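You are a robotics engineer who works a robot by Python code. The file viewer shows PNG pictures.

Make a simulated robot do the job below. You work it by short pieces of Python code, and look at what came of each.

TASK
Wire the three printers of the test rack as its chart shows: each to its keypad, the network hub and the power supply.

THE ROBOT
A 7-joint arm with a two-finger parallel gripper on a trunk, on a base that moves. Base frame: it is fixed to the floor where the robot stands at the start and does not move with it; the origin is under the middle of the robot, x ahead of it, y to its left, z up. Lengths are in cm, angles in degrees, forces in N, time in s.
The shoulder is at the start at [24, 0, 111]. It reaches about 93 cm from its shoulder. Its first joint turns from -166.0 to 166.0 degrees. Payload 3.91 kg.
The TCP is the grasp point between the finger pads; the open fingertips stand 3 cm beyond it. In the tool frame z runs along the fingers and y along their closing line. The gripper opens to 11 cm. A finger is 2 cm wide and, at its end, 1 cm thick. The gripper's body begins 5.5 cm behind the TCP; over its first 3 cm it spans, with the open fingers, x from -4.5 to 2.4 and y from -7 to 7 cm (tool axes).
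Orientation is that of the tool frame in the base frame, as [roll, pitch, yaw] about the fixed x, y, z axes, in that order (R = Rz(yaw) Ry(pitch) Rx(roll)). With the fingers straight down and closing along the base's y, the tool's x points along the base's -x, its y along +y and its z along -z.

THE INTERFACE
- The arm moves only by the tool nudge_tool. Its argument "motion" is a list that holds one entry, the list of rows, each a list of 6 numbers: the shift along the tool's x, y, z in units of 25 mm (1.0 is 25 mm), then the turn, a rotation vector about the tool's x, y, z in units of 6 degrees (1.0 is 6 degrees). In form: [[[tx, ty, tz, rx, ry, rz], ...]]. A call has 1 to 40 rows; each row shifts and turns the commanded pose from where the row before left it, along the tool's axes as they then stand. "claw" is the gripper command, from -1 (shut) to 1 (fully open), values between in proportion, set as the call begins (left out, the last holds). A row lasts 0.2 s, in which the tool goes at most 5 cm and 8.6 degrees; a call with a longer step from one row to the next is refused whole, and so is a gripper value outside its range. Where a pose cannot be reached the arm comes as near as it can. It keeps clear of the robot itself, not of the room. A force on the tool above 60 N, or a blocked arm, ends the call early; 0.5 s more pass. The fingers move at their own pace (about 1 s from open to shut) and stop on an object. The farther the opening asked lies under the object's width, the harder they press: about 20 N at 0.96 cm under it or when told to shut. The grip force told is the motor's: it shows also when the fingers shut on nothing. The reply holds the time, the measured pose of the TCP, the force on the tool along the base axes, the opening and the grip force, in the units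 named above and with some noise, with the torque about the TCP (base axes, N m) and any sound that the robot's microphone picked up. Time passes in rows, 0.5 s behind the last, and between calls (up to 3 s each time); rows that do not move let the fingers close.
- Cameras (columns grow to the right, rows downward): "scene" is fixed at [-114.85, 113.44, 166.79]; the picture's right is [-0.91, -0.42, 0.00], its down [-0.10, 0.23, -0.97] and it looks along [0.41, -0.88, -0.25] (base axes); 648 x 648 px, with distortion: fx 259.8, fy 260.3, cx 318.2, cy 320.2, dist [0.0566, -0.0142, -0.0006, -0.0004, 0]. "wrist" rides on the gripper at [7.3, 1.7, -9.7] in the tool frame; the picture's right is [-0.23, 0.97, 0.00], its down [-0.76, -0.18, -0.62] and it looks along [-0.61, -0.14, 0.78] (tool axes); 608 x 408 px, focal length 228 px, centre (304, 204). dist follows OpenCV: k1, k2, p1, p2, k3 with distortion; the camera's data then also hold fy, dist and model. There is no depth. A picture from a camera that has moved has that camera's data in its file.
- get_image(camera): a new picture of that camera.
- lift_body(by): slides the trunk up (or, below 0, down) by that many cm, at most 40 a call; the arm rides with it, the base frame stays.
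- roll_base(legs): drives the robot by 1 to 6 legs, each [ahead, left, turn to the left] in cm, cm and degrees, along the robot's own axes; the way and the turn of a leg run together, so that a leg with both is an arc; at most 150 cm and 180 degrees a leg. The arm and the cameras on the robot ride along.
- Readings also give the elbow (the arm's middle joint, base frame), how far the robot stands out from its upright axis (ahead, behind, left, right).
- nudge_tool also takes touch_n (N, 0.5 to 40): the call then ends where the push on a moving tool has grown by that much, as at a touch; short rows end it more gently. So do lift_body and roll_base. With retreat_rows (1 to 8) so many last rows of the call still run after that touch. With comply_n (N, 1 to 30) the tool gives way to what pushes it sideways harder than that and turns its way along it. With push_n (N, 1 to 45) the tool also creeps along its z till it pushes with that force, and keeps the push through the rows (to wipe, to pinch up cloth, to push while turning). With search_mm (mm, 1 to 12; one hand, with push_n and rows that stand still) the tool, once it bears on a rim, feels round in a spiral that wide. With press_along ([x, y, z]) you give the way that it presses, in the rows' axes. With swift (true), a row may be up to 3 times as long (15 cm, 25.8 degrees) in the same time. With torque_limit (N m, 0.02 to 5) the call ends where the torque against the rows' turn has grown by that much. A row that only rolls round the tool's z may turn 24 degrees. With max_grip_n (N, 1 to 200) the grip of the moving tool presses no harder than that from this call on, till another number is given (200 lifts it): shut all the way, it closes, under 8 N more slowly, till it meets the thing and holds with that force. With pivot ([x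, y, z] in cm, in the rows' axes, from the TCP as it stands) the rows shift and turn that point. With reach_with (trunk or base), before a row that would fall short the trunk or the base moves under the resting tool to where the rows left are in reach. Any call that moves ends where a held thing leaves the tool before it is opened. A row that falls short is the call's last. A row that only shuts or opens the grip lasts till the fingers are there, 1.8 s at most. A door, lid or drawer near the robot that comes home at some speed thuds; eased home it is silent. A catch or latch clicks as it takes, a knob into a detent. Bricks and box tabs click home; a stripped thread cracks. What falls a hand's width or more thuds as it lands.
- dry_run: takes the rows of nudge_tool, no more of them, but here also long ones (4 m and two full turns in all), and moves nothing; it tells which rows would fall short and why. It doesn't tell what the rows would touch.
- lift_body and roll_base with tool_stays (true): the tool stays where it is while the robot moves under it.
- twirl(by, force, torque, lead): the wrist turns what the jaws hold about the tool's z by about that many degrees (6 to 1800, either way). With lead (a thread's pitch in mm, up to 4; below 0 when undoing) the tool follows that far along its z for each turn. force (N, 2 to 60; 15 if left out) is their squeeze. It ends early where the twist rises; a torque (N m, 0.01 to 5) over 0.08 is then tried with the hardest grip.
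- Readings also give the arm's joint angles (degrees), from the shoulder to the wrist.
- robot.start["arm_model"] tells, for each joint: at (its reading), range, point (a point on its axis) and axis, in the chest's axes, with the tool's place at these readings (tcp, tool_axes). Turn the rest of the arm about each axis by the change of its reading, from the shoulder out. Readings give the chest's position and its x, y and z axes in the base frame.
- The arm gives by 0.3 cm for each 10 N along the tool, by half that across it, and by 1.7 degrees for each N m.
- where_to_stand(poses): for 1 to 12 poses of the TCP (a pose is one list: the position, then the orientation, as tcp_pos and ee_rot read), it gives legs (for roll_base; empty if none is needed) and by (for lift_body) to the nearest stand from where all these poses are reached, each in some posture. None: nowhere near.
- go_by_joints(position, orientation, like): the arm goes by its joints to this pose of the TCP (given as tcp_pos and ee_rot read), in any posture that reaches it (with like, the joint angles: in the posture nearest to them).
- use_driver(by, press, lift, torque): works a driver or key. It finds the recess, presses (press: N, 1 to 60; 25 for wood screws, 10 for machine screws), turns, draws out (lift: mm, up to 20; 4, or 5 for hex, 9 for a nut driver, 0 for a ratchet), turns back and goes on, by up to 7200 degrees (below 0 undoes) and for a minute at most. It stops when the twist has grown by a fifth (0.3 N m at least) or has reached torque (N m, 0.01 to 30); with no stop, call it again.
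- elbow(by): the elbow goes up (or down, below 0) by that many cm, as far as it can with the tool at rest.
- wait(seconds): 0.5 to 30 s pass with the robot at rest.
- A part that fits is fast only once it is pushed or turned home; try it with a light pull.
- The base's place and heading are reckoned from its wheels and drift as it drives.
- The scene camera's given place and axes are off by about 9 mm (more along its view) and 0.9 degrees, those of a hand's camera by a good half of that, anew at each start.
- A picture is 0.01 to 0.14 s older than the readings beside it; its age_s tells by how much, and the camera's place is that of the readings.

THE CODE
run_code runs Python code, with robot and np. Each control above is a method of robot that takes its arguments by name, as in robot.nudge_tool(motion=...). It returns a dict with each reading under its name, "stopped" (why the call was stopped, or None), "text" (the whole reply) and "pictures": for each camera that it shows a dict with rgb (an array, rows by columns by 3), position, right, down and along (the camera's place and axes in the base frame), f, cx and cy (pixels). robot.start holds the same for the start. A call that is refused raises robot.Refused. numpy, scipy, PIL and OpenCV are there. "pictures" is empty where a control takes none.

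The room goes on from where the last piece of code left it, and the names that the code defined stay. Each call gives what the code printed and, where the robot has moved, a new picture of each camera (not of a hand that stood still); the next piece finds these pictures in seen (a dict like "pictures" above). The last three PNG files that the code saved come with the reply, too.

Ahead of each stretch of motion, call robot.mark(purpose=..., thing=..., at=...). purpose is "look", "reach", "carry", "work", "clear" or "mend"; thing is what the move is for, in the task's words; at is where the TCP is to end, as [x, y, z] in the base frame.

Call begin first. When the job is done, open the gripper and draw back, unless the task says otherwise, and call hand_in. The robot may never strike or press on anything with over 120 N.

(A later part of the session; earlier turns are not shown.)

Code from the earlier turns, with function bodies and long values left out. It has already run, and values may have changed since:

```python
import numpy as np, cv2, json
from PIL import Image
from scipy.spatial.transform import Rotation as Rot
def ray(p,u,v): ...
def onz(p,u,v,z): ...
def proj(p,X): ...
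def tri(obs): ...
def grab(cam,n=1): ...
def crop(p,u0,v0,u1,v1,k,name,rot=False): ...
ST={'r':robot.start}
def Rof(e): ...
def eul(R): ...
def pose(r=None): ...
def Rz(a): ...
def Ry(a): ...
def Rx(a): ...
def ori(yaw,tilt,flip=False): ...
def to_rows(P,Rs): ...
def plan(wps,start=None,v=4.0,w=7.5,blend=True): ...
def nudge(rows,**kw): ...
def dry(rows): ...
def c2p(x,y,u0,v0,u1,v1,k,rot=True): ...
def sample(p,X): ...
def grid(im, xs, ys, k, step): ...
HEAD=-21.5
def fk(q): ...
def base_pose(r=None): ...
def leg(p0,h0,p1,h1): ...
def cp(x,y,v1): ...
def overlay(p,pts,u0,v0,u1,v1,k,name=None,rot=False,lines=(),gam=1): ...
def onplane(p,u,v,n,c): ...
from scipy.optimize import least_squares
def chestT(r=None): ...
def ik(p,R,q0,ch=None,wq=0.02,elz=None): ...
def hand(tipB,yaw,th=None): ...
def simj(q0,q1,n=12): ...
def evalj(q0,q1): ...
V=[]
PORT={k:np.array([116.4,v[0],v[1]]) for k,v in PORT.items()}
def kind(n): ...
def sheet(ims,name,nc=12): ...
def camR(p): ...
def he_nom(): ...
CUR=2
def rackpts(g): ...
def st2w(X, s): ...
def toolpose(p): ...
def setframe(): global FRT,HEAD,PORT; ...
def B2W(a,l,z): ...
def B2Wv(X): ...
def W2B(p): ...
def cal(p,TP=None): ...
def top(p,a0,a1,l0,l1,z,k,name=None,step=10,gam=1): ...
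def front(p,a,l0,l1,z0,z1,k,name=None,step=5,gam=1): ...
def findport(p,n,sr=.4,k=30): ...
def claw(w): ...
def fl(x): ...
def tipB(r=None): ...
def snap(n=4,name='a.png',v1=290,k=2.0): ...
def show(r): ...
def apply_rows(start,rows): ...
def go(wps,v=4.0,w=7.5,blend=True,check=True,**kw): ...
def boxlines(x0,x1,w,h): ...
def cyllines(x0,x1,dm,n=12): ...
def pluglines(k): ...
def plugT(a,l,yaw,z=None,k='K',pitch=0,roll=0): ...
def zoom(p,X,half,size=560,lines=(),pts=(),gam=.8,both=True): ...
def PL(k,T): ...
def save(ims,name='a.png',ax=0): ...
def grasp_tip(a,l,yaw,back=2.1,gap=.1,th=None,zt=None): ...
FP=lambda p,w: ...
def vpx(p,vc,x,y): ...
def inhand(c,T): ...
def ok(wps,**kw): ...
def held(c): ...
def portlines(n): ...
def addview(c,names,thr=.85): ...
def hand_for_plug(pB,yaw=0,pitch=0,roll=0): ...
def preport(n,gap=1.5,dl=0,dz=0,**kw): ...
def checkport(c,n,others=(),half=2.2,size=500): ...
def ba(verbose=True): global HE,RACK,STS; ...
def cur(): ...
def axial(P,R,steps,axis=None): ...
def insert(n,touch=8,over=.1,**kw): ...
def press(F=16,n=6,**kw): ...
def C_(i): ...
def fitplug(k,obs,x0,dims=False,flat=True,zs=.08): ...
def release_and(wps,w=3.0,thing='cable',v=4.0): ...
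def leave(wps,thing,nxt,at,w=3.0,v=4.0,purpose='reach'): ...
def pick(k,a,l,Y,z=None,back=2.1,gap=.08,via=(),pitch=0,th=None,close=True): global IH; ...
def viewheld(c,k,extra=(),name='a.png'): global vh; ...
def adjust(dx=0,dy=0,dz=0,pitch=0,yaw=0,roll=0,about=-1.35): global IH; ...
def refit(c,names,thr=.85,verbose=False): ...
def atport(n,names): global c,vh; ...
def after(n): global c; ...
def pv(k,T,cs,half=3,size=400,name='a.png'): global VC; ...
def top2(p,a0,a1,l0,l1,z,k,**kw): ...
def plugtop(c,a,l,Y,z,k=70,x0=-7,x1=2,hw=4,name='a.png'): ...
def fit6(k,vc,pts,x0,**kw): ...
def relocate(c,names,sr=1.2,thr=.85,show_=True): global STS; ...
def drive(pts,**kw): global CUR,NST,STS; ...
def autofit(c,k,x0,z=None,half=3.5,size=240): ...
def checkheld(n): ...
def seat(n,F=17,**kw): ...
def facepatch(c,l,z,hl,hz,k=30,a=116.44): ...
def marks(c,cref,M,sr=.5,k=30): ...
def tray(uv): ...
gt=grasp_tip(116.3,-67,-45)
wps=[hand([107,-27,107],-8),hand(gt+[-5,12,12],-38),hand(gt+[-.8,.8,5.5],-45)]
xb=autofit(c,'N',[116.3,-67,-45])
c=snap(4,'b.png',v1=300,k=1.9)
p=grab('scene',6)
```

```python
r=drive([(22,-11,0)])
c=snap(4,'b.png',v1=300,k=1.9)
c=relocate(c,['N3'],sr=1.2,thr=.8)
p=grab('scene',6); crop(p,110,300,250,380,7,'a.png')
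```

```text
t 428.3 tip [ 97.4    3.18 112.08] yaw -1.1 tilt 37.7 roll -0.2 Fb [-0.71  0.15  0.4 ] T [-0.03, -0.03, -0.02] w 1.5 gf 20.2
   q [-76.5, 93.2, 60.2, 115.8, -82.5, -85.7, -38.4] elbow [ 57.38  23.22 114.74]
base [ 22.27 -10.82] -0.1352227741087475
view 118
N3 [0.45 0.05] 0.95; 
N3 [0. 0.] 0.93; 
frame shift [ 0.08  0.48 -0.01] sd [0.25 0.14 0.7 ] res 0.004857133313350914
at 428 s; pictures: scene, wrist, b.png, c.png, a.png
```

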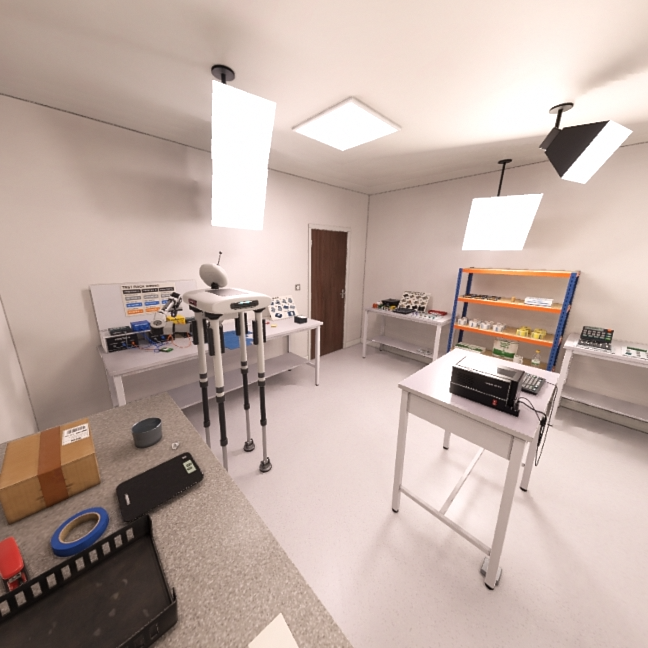

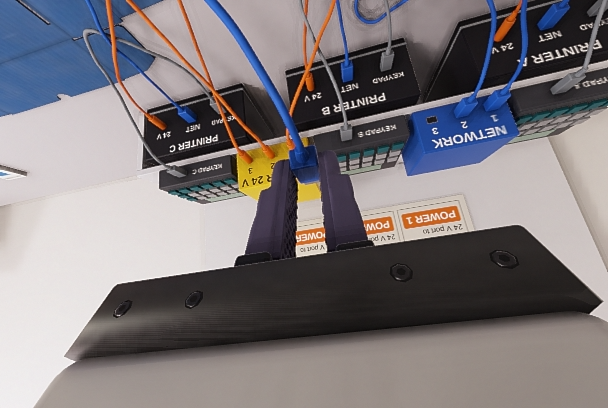

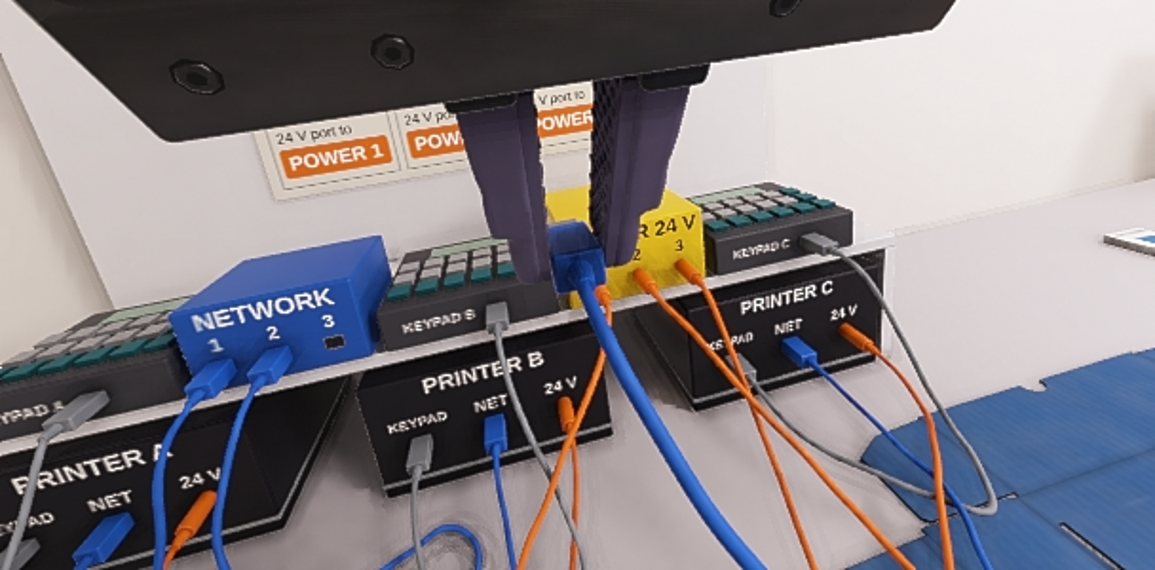

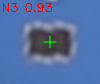

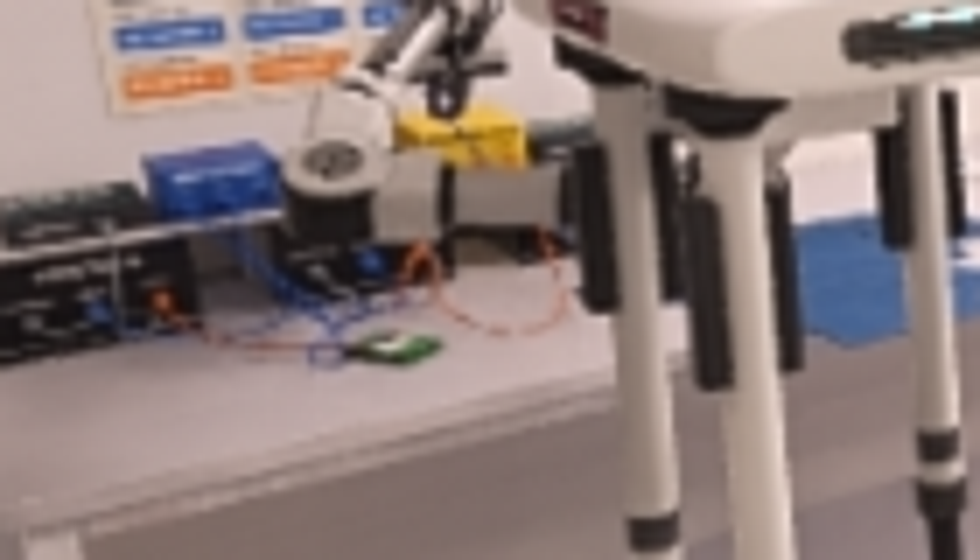

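```python
r=go([hand([103,13,106],0),preport('N3',5,dl=-.4,dz=1),preport('N3',3.2),preport('N3',1.8)],v=1.5,touch_n=6)
c=snap(4,'b.png',v1=300,k=1.9)
checkheld('N3')
c71=cal(V[70],V[70].get('fit'))
i1=facepatch(c71,18,100,11,6,40); i2=facepatch(c,18,100,11,6,40)
Image.fromarray(np.vstack([grid(i1,(29,7),(106,94),40,2),grid(i2,(29,7),(106,94),40,2)])).save('c.png')
```

```text
t 439.0 tip [112.04  18.71 100.62] yaw -0.1 tilt 38.0 roll 0.2 Fb [-0.52  0.22  0.3 ] T [-0.01, -0.03, 0.01] w 1.5 gf 19.9
   q [-67.3, 83.4, 69.4, 78.7, -73.4, -71.0, -8.4] elbow [ 63.03  20.43 108.05]
view 119
plug tip - port [-1.69 -0.27 -0.05] axis [57.3  -0.14 -0.34]
at 439 s; pictures: scene, wrist, b.png, a.png, c.png
```

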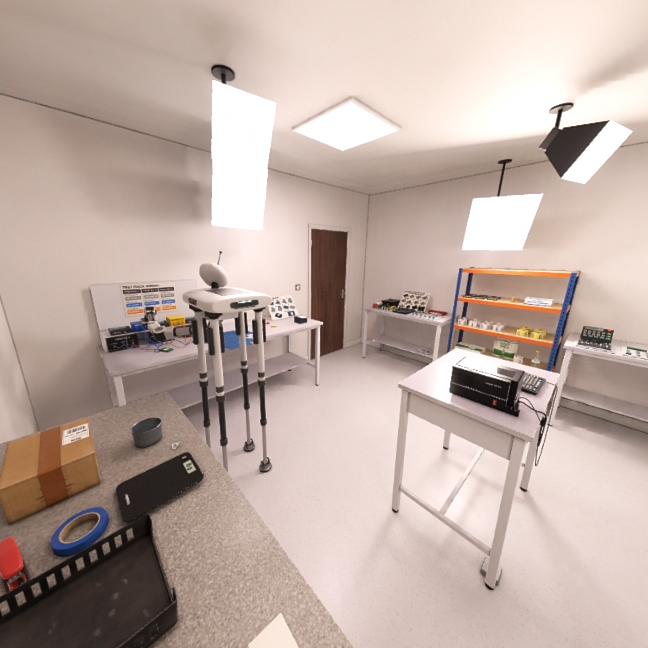

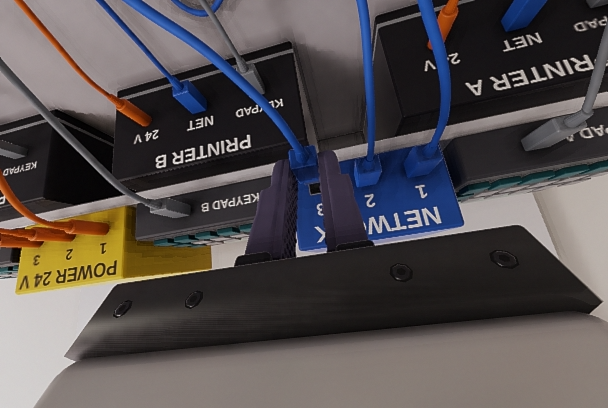

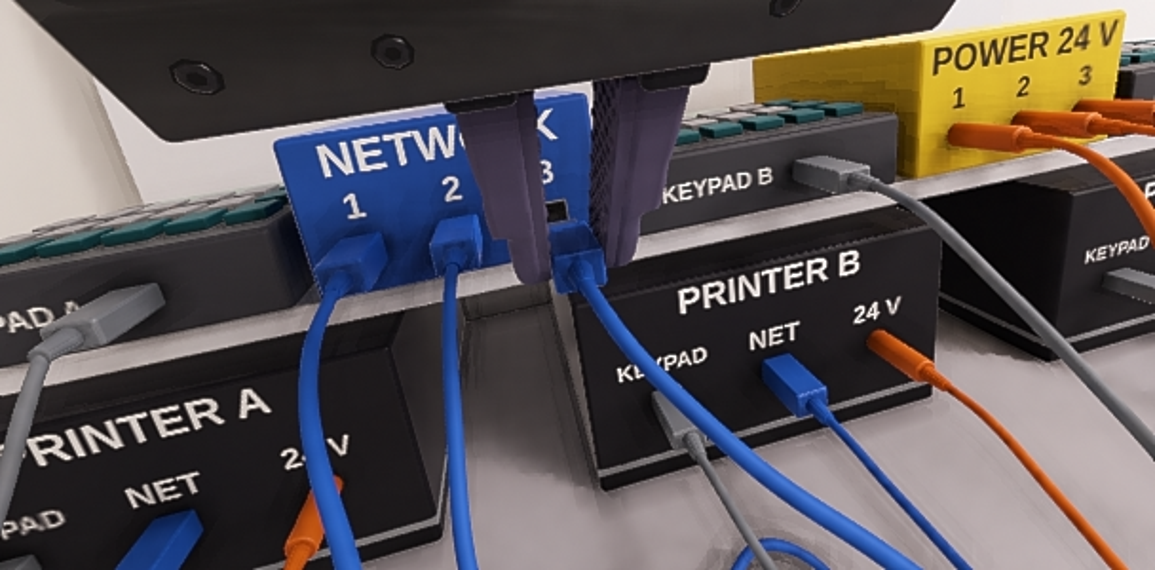

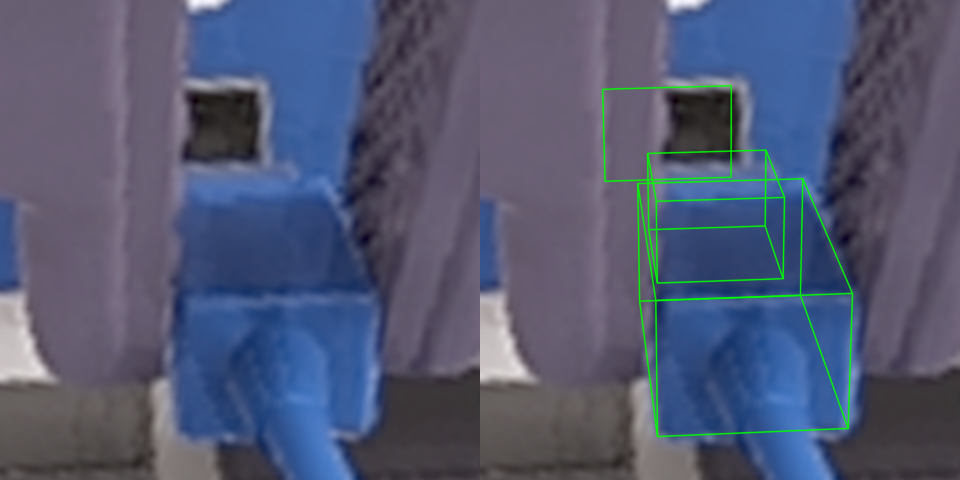

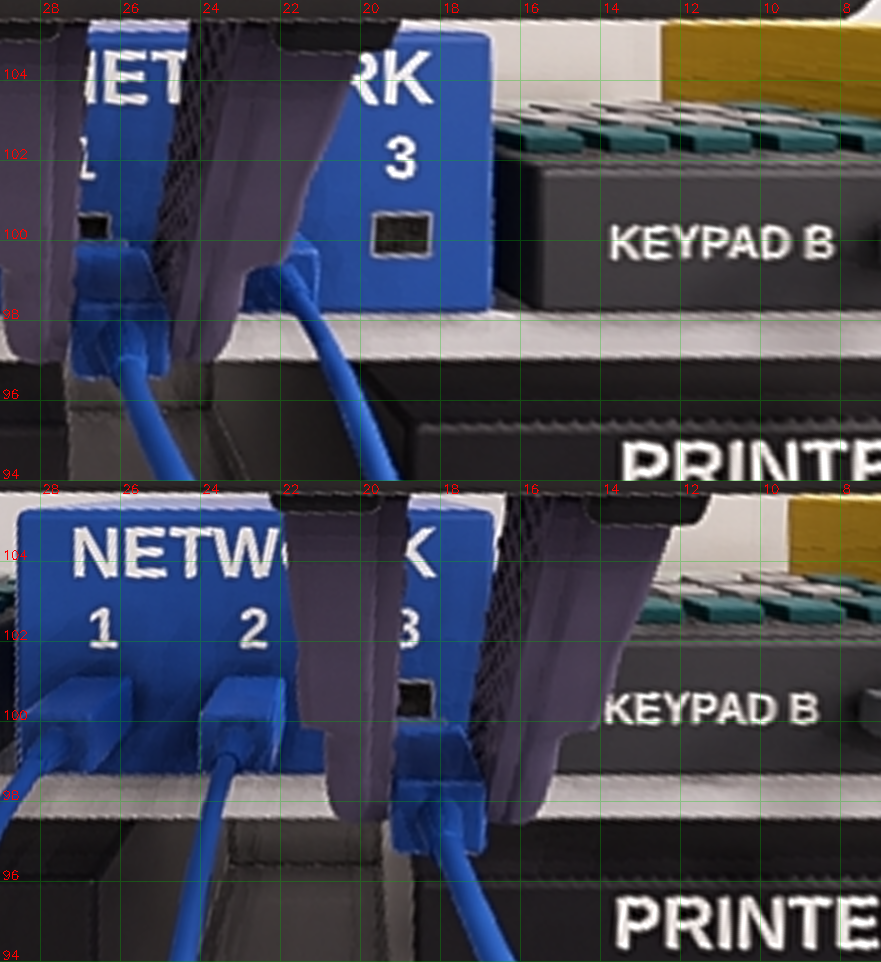

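```python
print({k:np.round(v,2).tolist() for k,v in PORT.items()})
# templates of printer C lettering, cut in the frame of that stand
CUR0=CUR; CUR=V[86]['st']; setframe(); c86=cal(V[86],V[86]['fit'])
k=30; G=lambda im:cv2.cvtColor(im,cv2.COLOR_RGB2GRAY)
TP={'NET':((-19.1,91.8,1.6,.6)),'24V':((-25.1,91.8,1.5,.6)),'PRINT':((-17.2,94.8,2.9,.7)),'KP':((-15.9,100.3,2.0,.5)),'1':(-1.36,102.25,.55,.7),'2':(-5.16,102.25,.55,.7)}
TI={n:G(facepatch(c86,*m,k)) for n,m in TP.items()}
CUR=CUR0; setframe()
dB=PORT['BN'][1]-PORT['CN'][1]; dA=PORT['AN'][1]-PORT['CN'][1]
LM=[('NET',dB,1),('24V',dB,1),('PRINT',dB,1),('NET',dA,1),('1',PORT['N1'][1]+1.36,-1),('2',PORT['N2'][1]+5.16,-1),('1',0,1),('2',0,1)]
def reg(c,LM,sr=.8,frame=True):
    global STS
    raw=c['raw']; P,R=toolpose(raw); obs=[]; s0=STS[CUR].copy()
    for n,d,sg in LM:
        l,z,hl,hz=TP[n]; l+=d; I=G(facepatch(c,l,z,hl+sr,hz+sr,k)); m=sg*cv2.matchTemplate(I,TI[n],cv2.TM_CCOEFF_NORMED); _,sc,_,(x,y)=cv2.minMaxLoc(m)
        dl,dz=sr-x/k,sr-y/k; print(n,round(l,1),'shift',round(dl,2),round(dz,2),round(sc,2))
        if sc>.8: obs.append((np.array([116.44,l,z]),proj(c,B2W(116.44,l+dl,z+dz))))
    def f(x):
        STS[CUR]=s0+x[6:]; setframe(); cc=cal(raw,(P+x[:3],R@Rot.from_rotvec(x[3:6],degrees=True).as_matrix()))
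        return np.concatenate([(proj(cc,B2W(*X))-uv)/.35 for X,uv in obs]+[x[:3]/.08,x[3:6]/.12,x[6:]/([1,1,.7] if frame else [.02,.02,.02])])
    x=least_squares(f,np.zeros(9),loss='soft_l1',f_scale=2).x; e=f(x)
    raw['fit']=(P+x[:3],R@Rot.from_rotvec(x[3:6],degrees=True).as_matrix())
    print('frame',x[6:],'pose',x[:6],'res',np.abs(e[:-9]*.35).max()); return cal(raw,raw['fit'])
c=reg(c,LM); checkheld('N3')
```

```text
{'AK': [116.45, 42.81, 89.96], 'AN': [116.45, 36.81, 89.96], 'AP': [116.45, 30.82, 89.96], 'KA': [116.44, 34.8, 100.24], 'BK': [116.44, 14.81, 89.96], 'BN': [116.44, 8.81, 89.96], 'BP': [116.44, 2.82, 89.96], 'KB': [116.44, 6.81, 100.24], 'CK': [116.45, -13.15, 89.96], 'CN': [116.45, -19.14, 89.96], 'CP': [116.45, -25.14, 89.96], 'KC': [116.44, -21.15, 100.24], 'N1': [116.44, 26.62, 100.46], 'P1': [116.44, -1.36, 100.46], 'N2': [116.44, 22.83, 100.46], 'P2': [116.44, -5.16, 100.46], 'N3': [116.44, 19.03, 100.46], 'P3': [116.44, -8.96, 100.46]}
NET 8.9 shift -0.1 0.07 0.97
24V 2.9 shift -0.07 0.1 0.97
PRINT 10.8 shift -0.03 0.07 0.9
NET 36.9 shift -0.23 0.07 0.97
1 26.6 shift -0.17 0.07 0.89
2 22.8 shift -0.17 0.07 0.93
1 -1.4 shift 0.0 0.03 0.93
2 -5.2 shift 0.0 0.03 0.95
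frame [ 0.1  -0.14 -0.01] pose [-0.    0.   -0.02  0.   -0.05 -0.  ] res 0.5269383368270724
plug tip - port [-1.79 -0.14 -0.07] axis [57.3  -0.14 -0.29]
at 439 s; pictures: a.png
```

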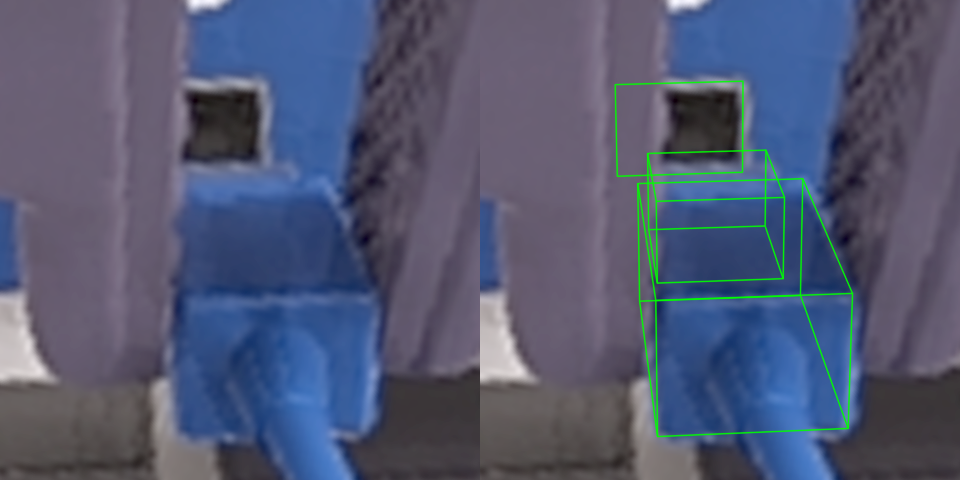

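```python
robot.mark(purpose='work',thing='network cable of printer C',at=fl(hand_for_plug(PORT['N3'])[0]))
r=go([preport('N3',.55,dl=-.04,dz=.02)],v=.45,blend=False)
c=snap(4,None); c=reg(c,[LM[0],LM[1],LM[4],LM[5]],sr=.5,frame=False); checkheld('N3')
```

```text
t 440.3 tip [113.14  18.86 100.67] yaw 0.5 tilt 38.8 roll 0.2 Fb [-1.02  0.67 -0.5 ] T [0.01, 0.01, 0.0] w 1.5 gf 20.4
   q [-66.0, 85.8, 70.7, 76.2, -75.1, -69.3, -8.8] elbow [ 63.96  20.31 108.77]
view 120
NET 8.9 shift 0.03 -0.17 0.96
24V 2.9 shift 0.03 -0.17 0.98
1 26.6 shift 0.1 -0.1 0.88
2 22.8 shift 0.07 -0.1 0.93
frame [-0.  0.  0.] pose [ 0.03 -0.08  0.09  0.07 -0.03 -0.03] res 0.13761172297643043
plug tip - port [-0.58 -0.12  0.12] axis [57.3   0.46  0.4 ]
at 440 s; pictures: scene, wrist, a.png
```

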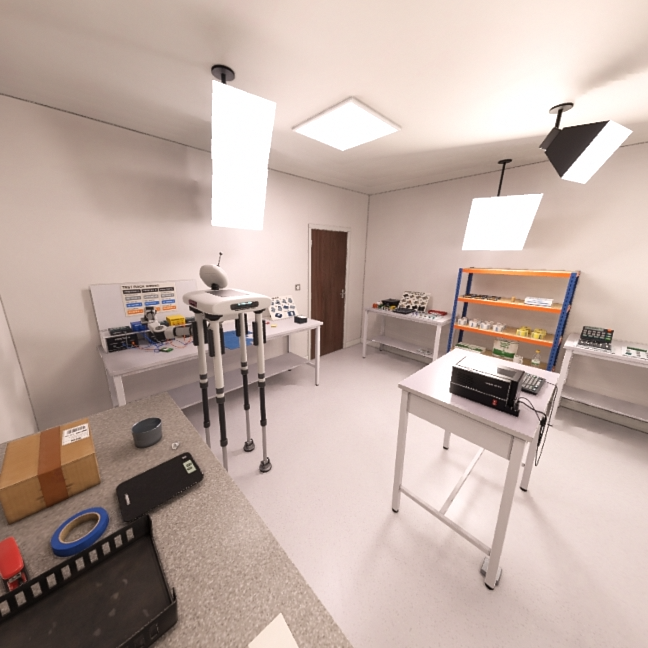

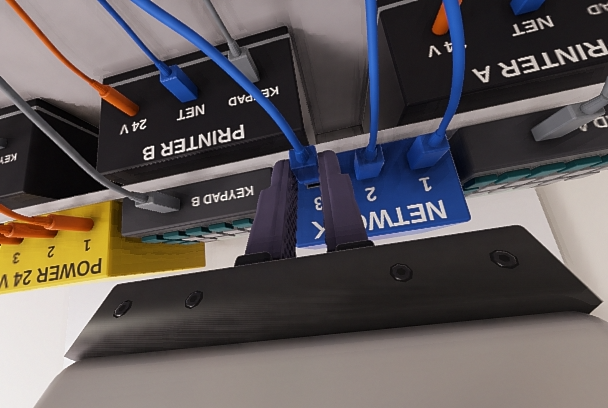

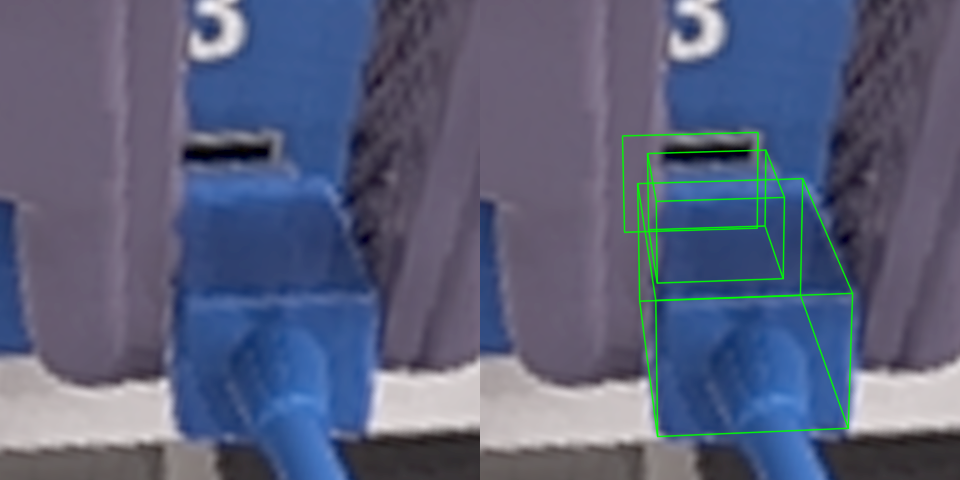

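```python
s=seat('N3',dl=-.02,dz=.05); print(s); after('N3')
```

```text
t 443.2 tip [114.52  18.89 100.74] yaw -0.1 tilt 37.9 roll -0.3 Fb [ 1.32 -0.33 -0.3 ] T [0.02, -0.01, 0.03] w 1.5 gf 20.1
   q [-62.9, 86.3, 70.0, 70.9, -76.0, -69.8, -6.0] elbow [ 65.35  19.51 109.09]
    stopped in row 12: the force on the tool changed by as much as was asked; the commanded pose now lies on the row's line, as far along as the tool got
body front - port [-0.61 -0.1   0.08]
t 445.0 tip [115.05  19.13 100.79] yaw -0.6 tilt 37.4 roll -0.3 Fb [-17.1   -4.38  -1.5 ] T [0.05, 0.42, -0.07] w 1.5 gf 19.6
   q [-61.4, 86.5, 69.7, 68.4, -76.5, -70.4, -4.5] elbow [ 66.13  18.83 109.18]
    mean force: [-11.52, 1.41, -0.79]
    heard: snap
body front - port [-0.07  0.13  0.11]
True
view 121
at 445 s; pictures: scene, wrist, a.png
```

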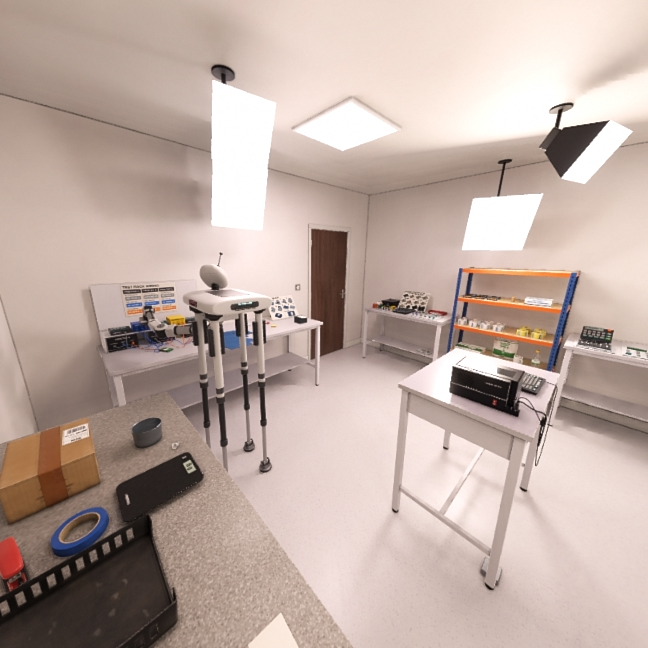

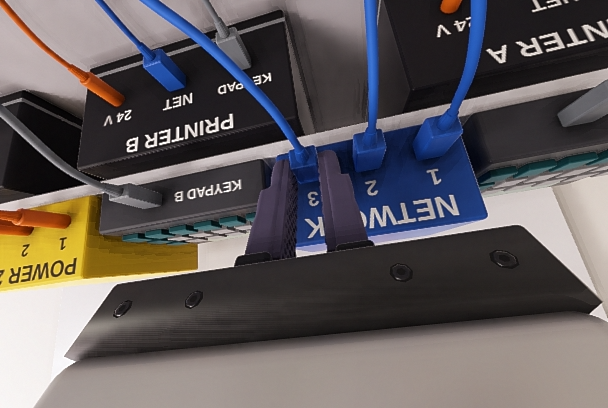

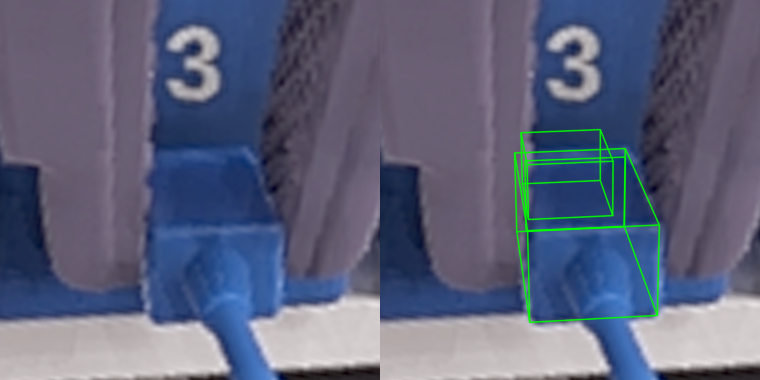

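```python
P,R=cur(); ax=Rz(HEAD)[:,0]; P1=P-ax*.25; P2=P1-R[:,2]*3.5+[0,0,1.5]
fin=hand([88,9,117],4,33)
r1=axial(P,R,[-.25,0,0])+plan([(P2,R)],start=(P1,R),v=2.5,blend=False); r2=plan([hand([105,17,111],0),fin],start=(P2,R),v=4)
t=robot.dry_run(motion=[(r1+r2)[:40]])['text']; print(t)
assert 'every row is in reach' in t
robot.mark(purpose='clear',thing='network cable of printer C',at=fl(fin[0]))
r=robot.nudge_tool(motion=[r1],claw=claw(2.3)); ST['r']=r; show(r)
if not r['stopped']:
    r=nudge(r2,claw=1.0)
    c=snap(8,'b.png',v1=300,k=2.2)
    p=grab('scene',8); crop(p,90,270,330,390,4.5,'c.png')
```

```text
every row is in reach
t 446.4 tip [113.15  19.35 104.98] yaw -0.4 tilt 38.4 roll 0.0 Fb [-0.26 -0.97  0.3 ] T [0.0, 0.0, 0.0] w 2.3 gf 0.0
   q [-64.1, 88.5, 66.8, 72.4, -77.2, -73.5, -5.8] elbow [ 64.52  19.72 110.58]
t 448.7 tip [ 88.25   9.06 116.55] yaw 4.4 tilt 33.8 roll 0.2 Fb [0.61 0.35 0.2 ] T [0.0, -0.02, 0.01] w 11.0 gf 0.2
   q [-88.5, 94.4, 50.7, 118.5, -92.9, -94.8, -35.9] elbow [ 49.59  24.26 116.02]
view 122
at 449 s; pictures: scene, wrist, b.png, c.png
```

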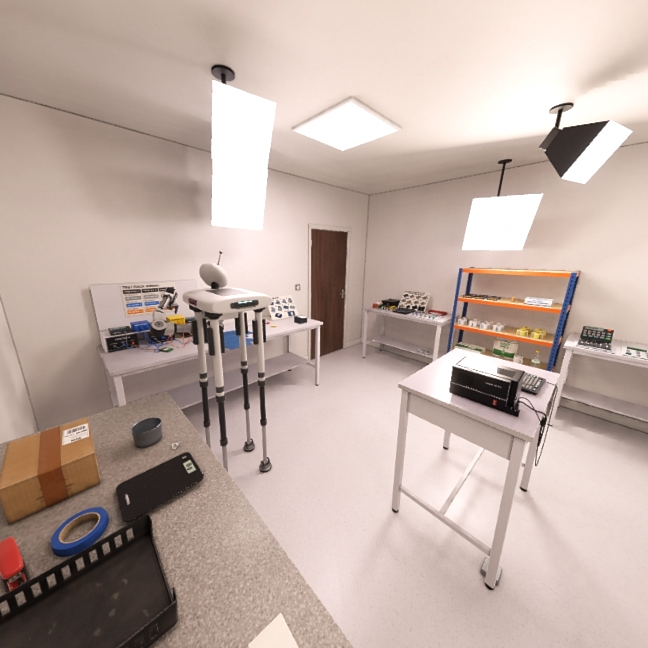

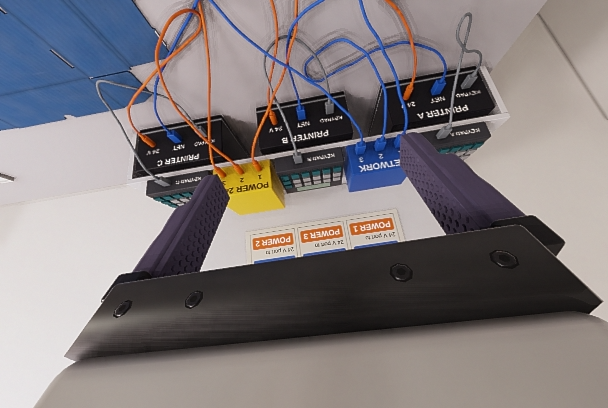

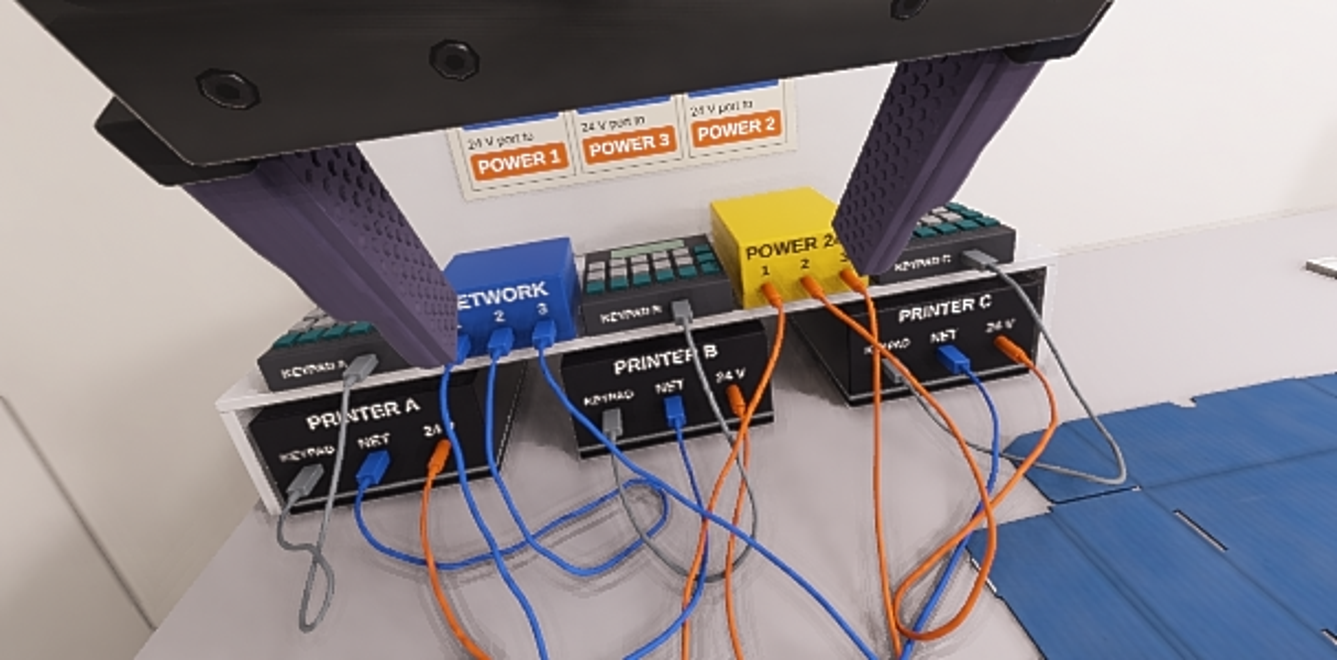

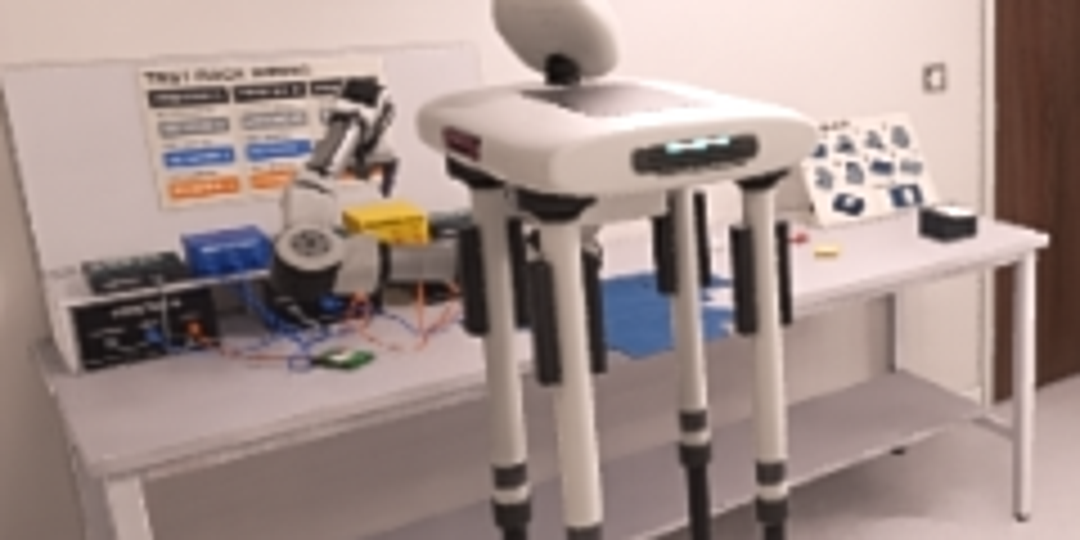

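```python
c=reg(c,[('NET',0,1),('24V',0,1),('PRINT',0,1),('PRINT',dB,1),('PRINT',dA,1),('1',0,1),('2',0,1)],sr=.7,frame=False)
order=['KA','N1','N2','N3','KB','P1','P2','P3','KC','AK','AN','AP','BK','BN','BP','CK','CN','CP']
ims=[]
for n in order:
    T=(B2W(*PORT[n]),Rz(HEAD)); im,_=zoom(c,T[0]+T[1]@[-1.4,0,0],2.6,size=200,lines=PL(kind(n),T),gam=.7,both=False)
    im=np.ascontiguousarray(im); cv2.putText(im,n,(3,16),0,.55,(255,255,0),1); ims.append(im)
Image.fromarray(np.vstack([np.hstack(ims[i:i+6]) for i in (0,6,12)])).save('a.png')
s0=robot.start['pictures']['scene']['rgb']
f=lambda im:cv2.resize(np.ascontiguousarray(im[285:385,95:330]),None,fx=5,fy=5,interpolation=cv2.INTER_CUBIC)
Image.fromarray(np.vstack([f(s0),f(p['rgb'])])).save('b.png')
Image.fromarray(cv2.resize(np.ascontiguousarray(V[0]['rgb'][::-1,::-1]),None,fx=2,fy=2,interpolation=cv2.INTER_CUBIC)).save('c.png')
```

```text
NET -19.1 shift -0.3 -0.03 0.69
24V -25.1 shift -0.37 0.0 0.76
PRINT -17.2 shift -0.3 0.0 0.82
PRINT 10.8 shift -0.17 -0.07 0.8
PRINT 38.8 shift -0.17 -0.13 0.76
1 -1.4 shift -0.27 0.03 0.78
2 -5.2 shift -0.23 0.03 0.7
frame [-0. -0. -0.] pose [ 0.05  0.05 -0.02 -0.15 -0.01 -0.05] res 0.28916735011097217
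at 449 s; pictures: a.png, b.png, c.png
```

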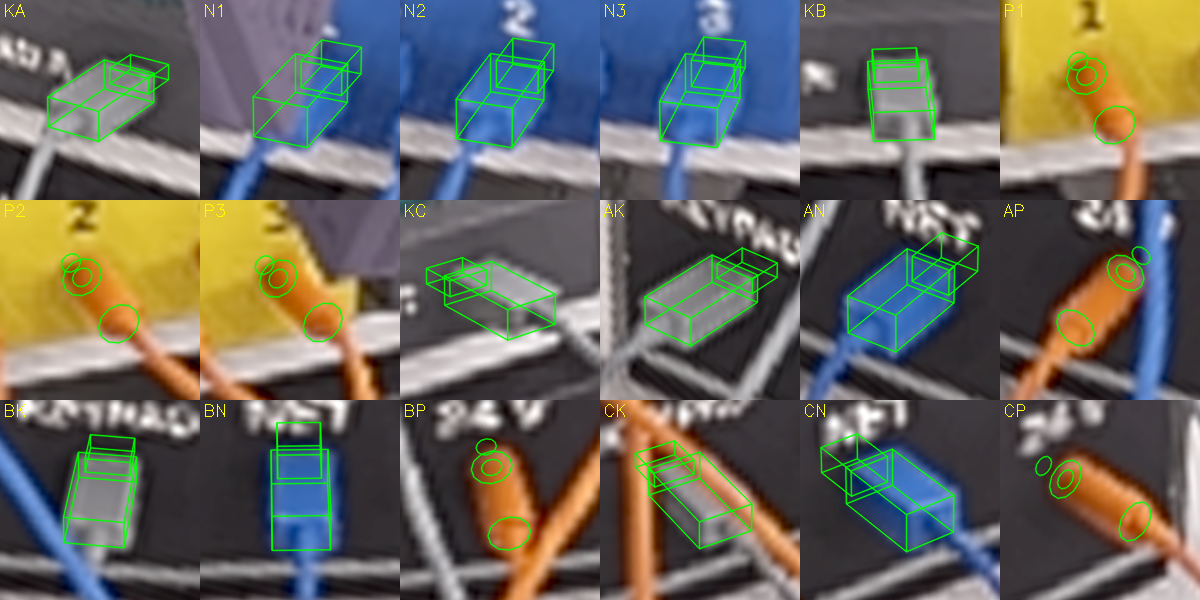

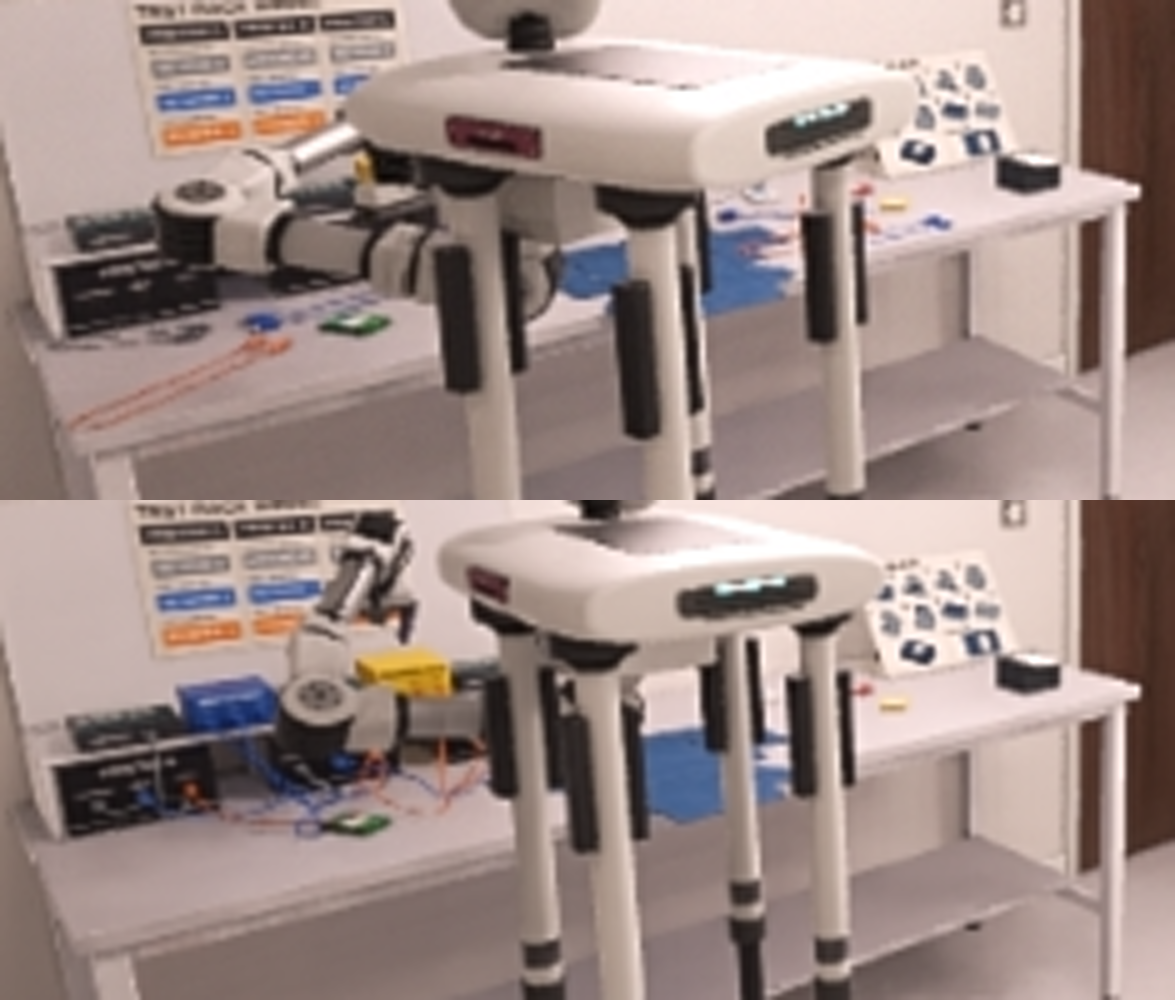

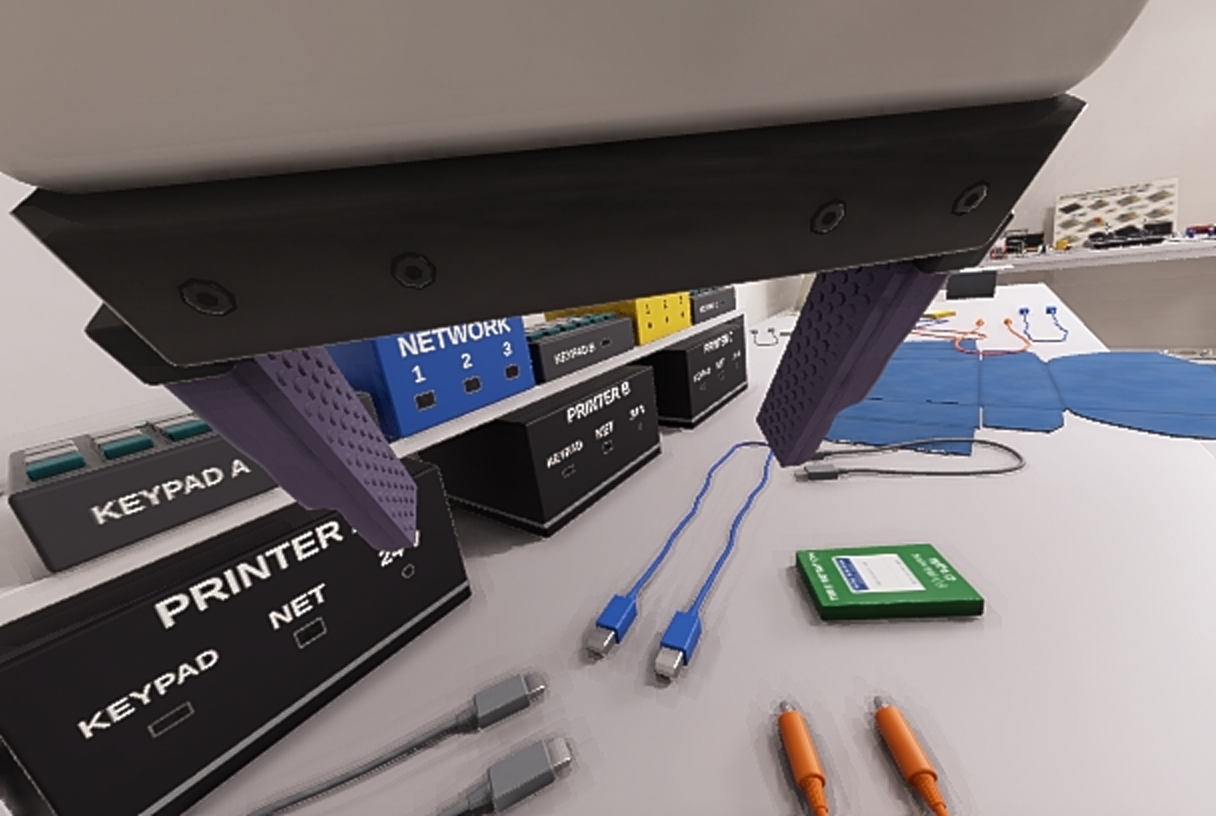

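Request:
hand_in()

```text
Handed in.
```

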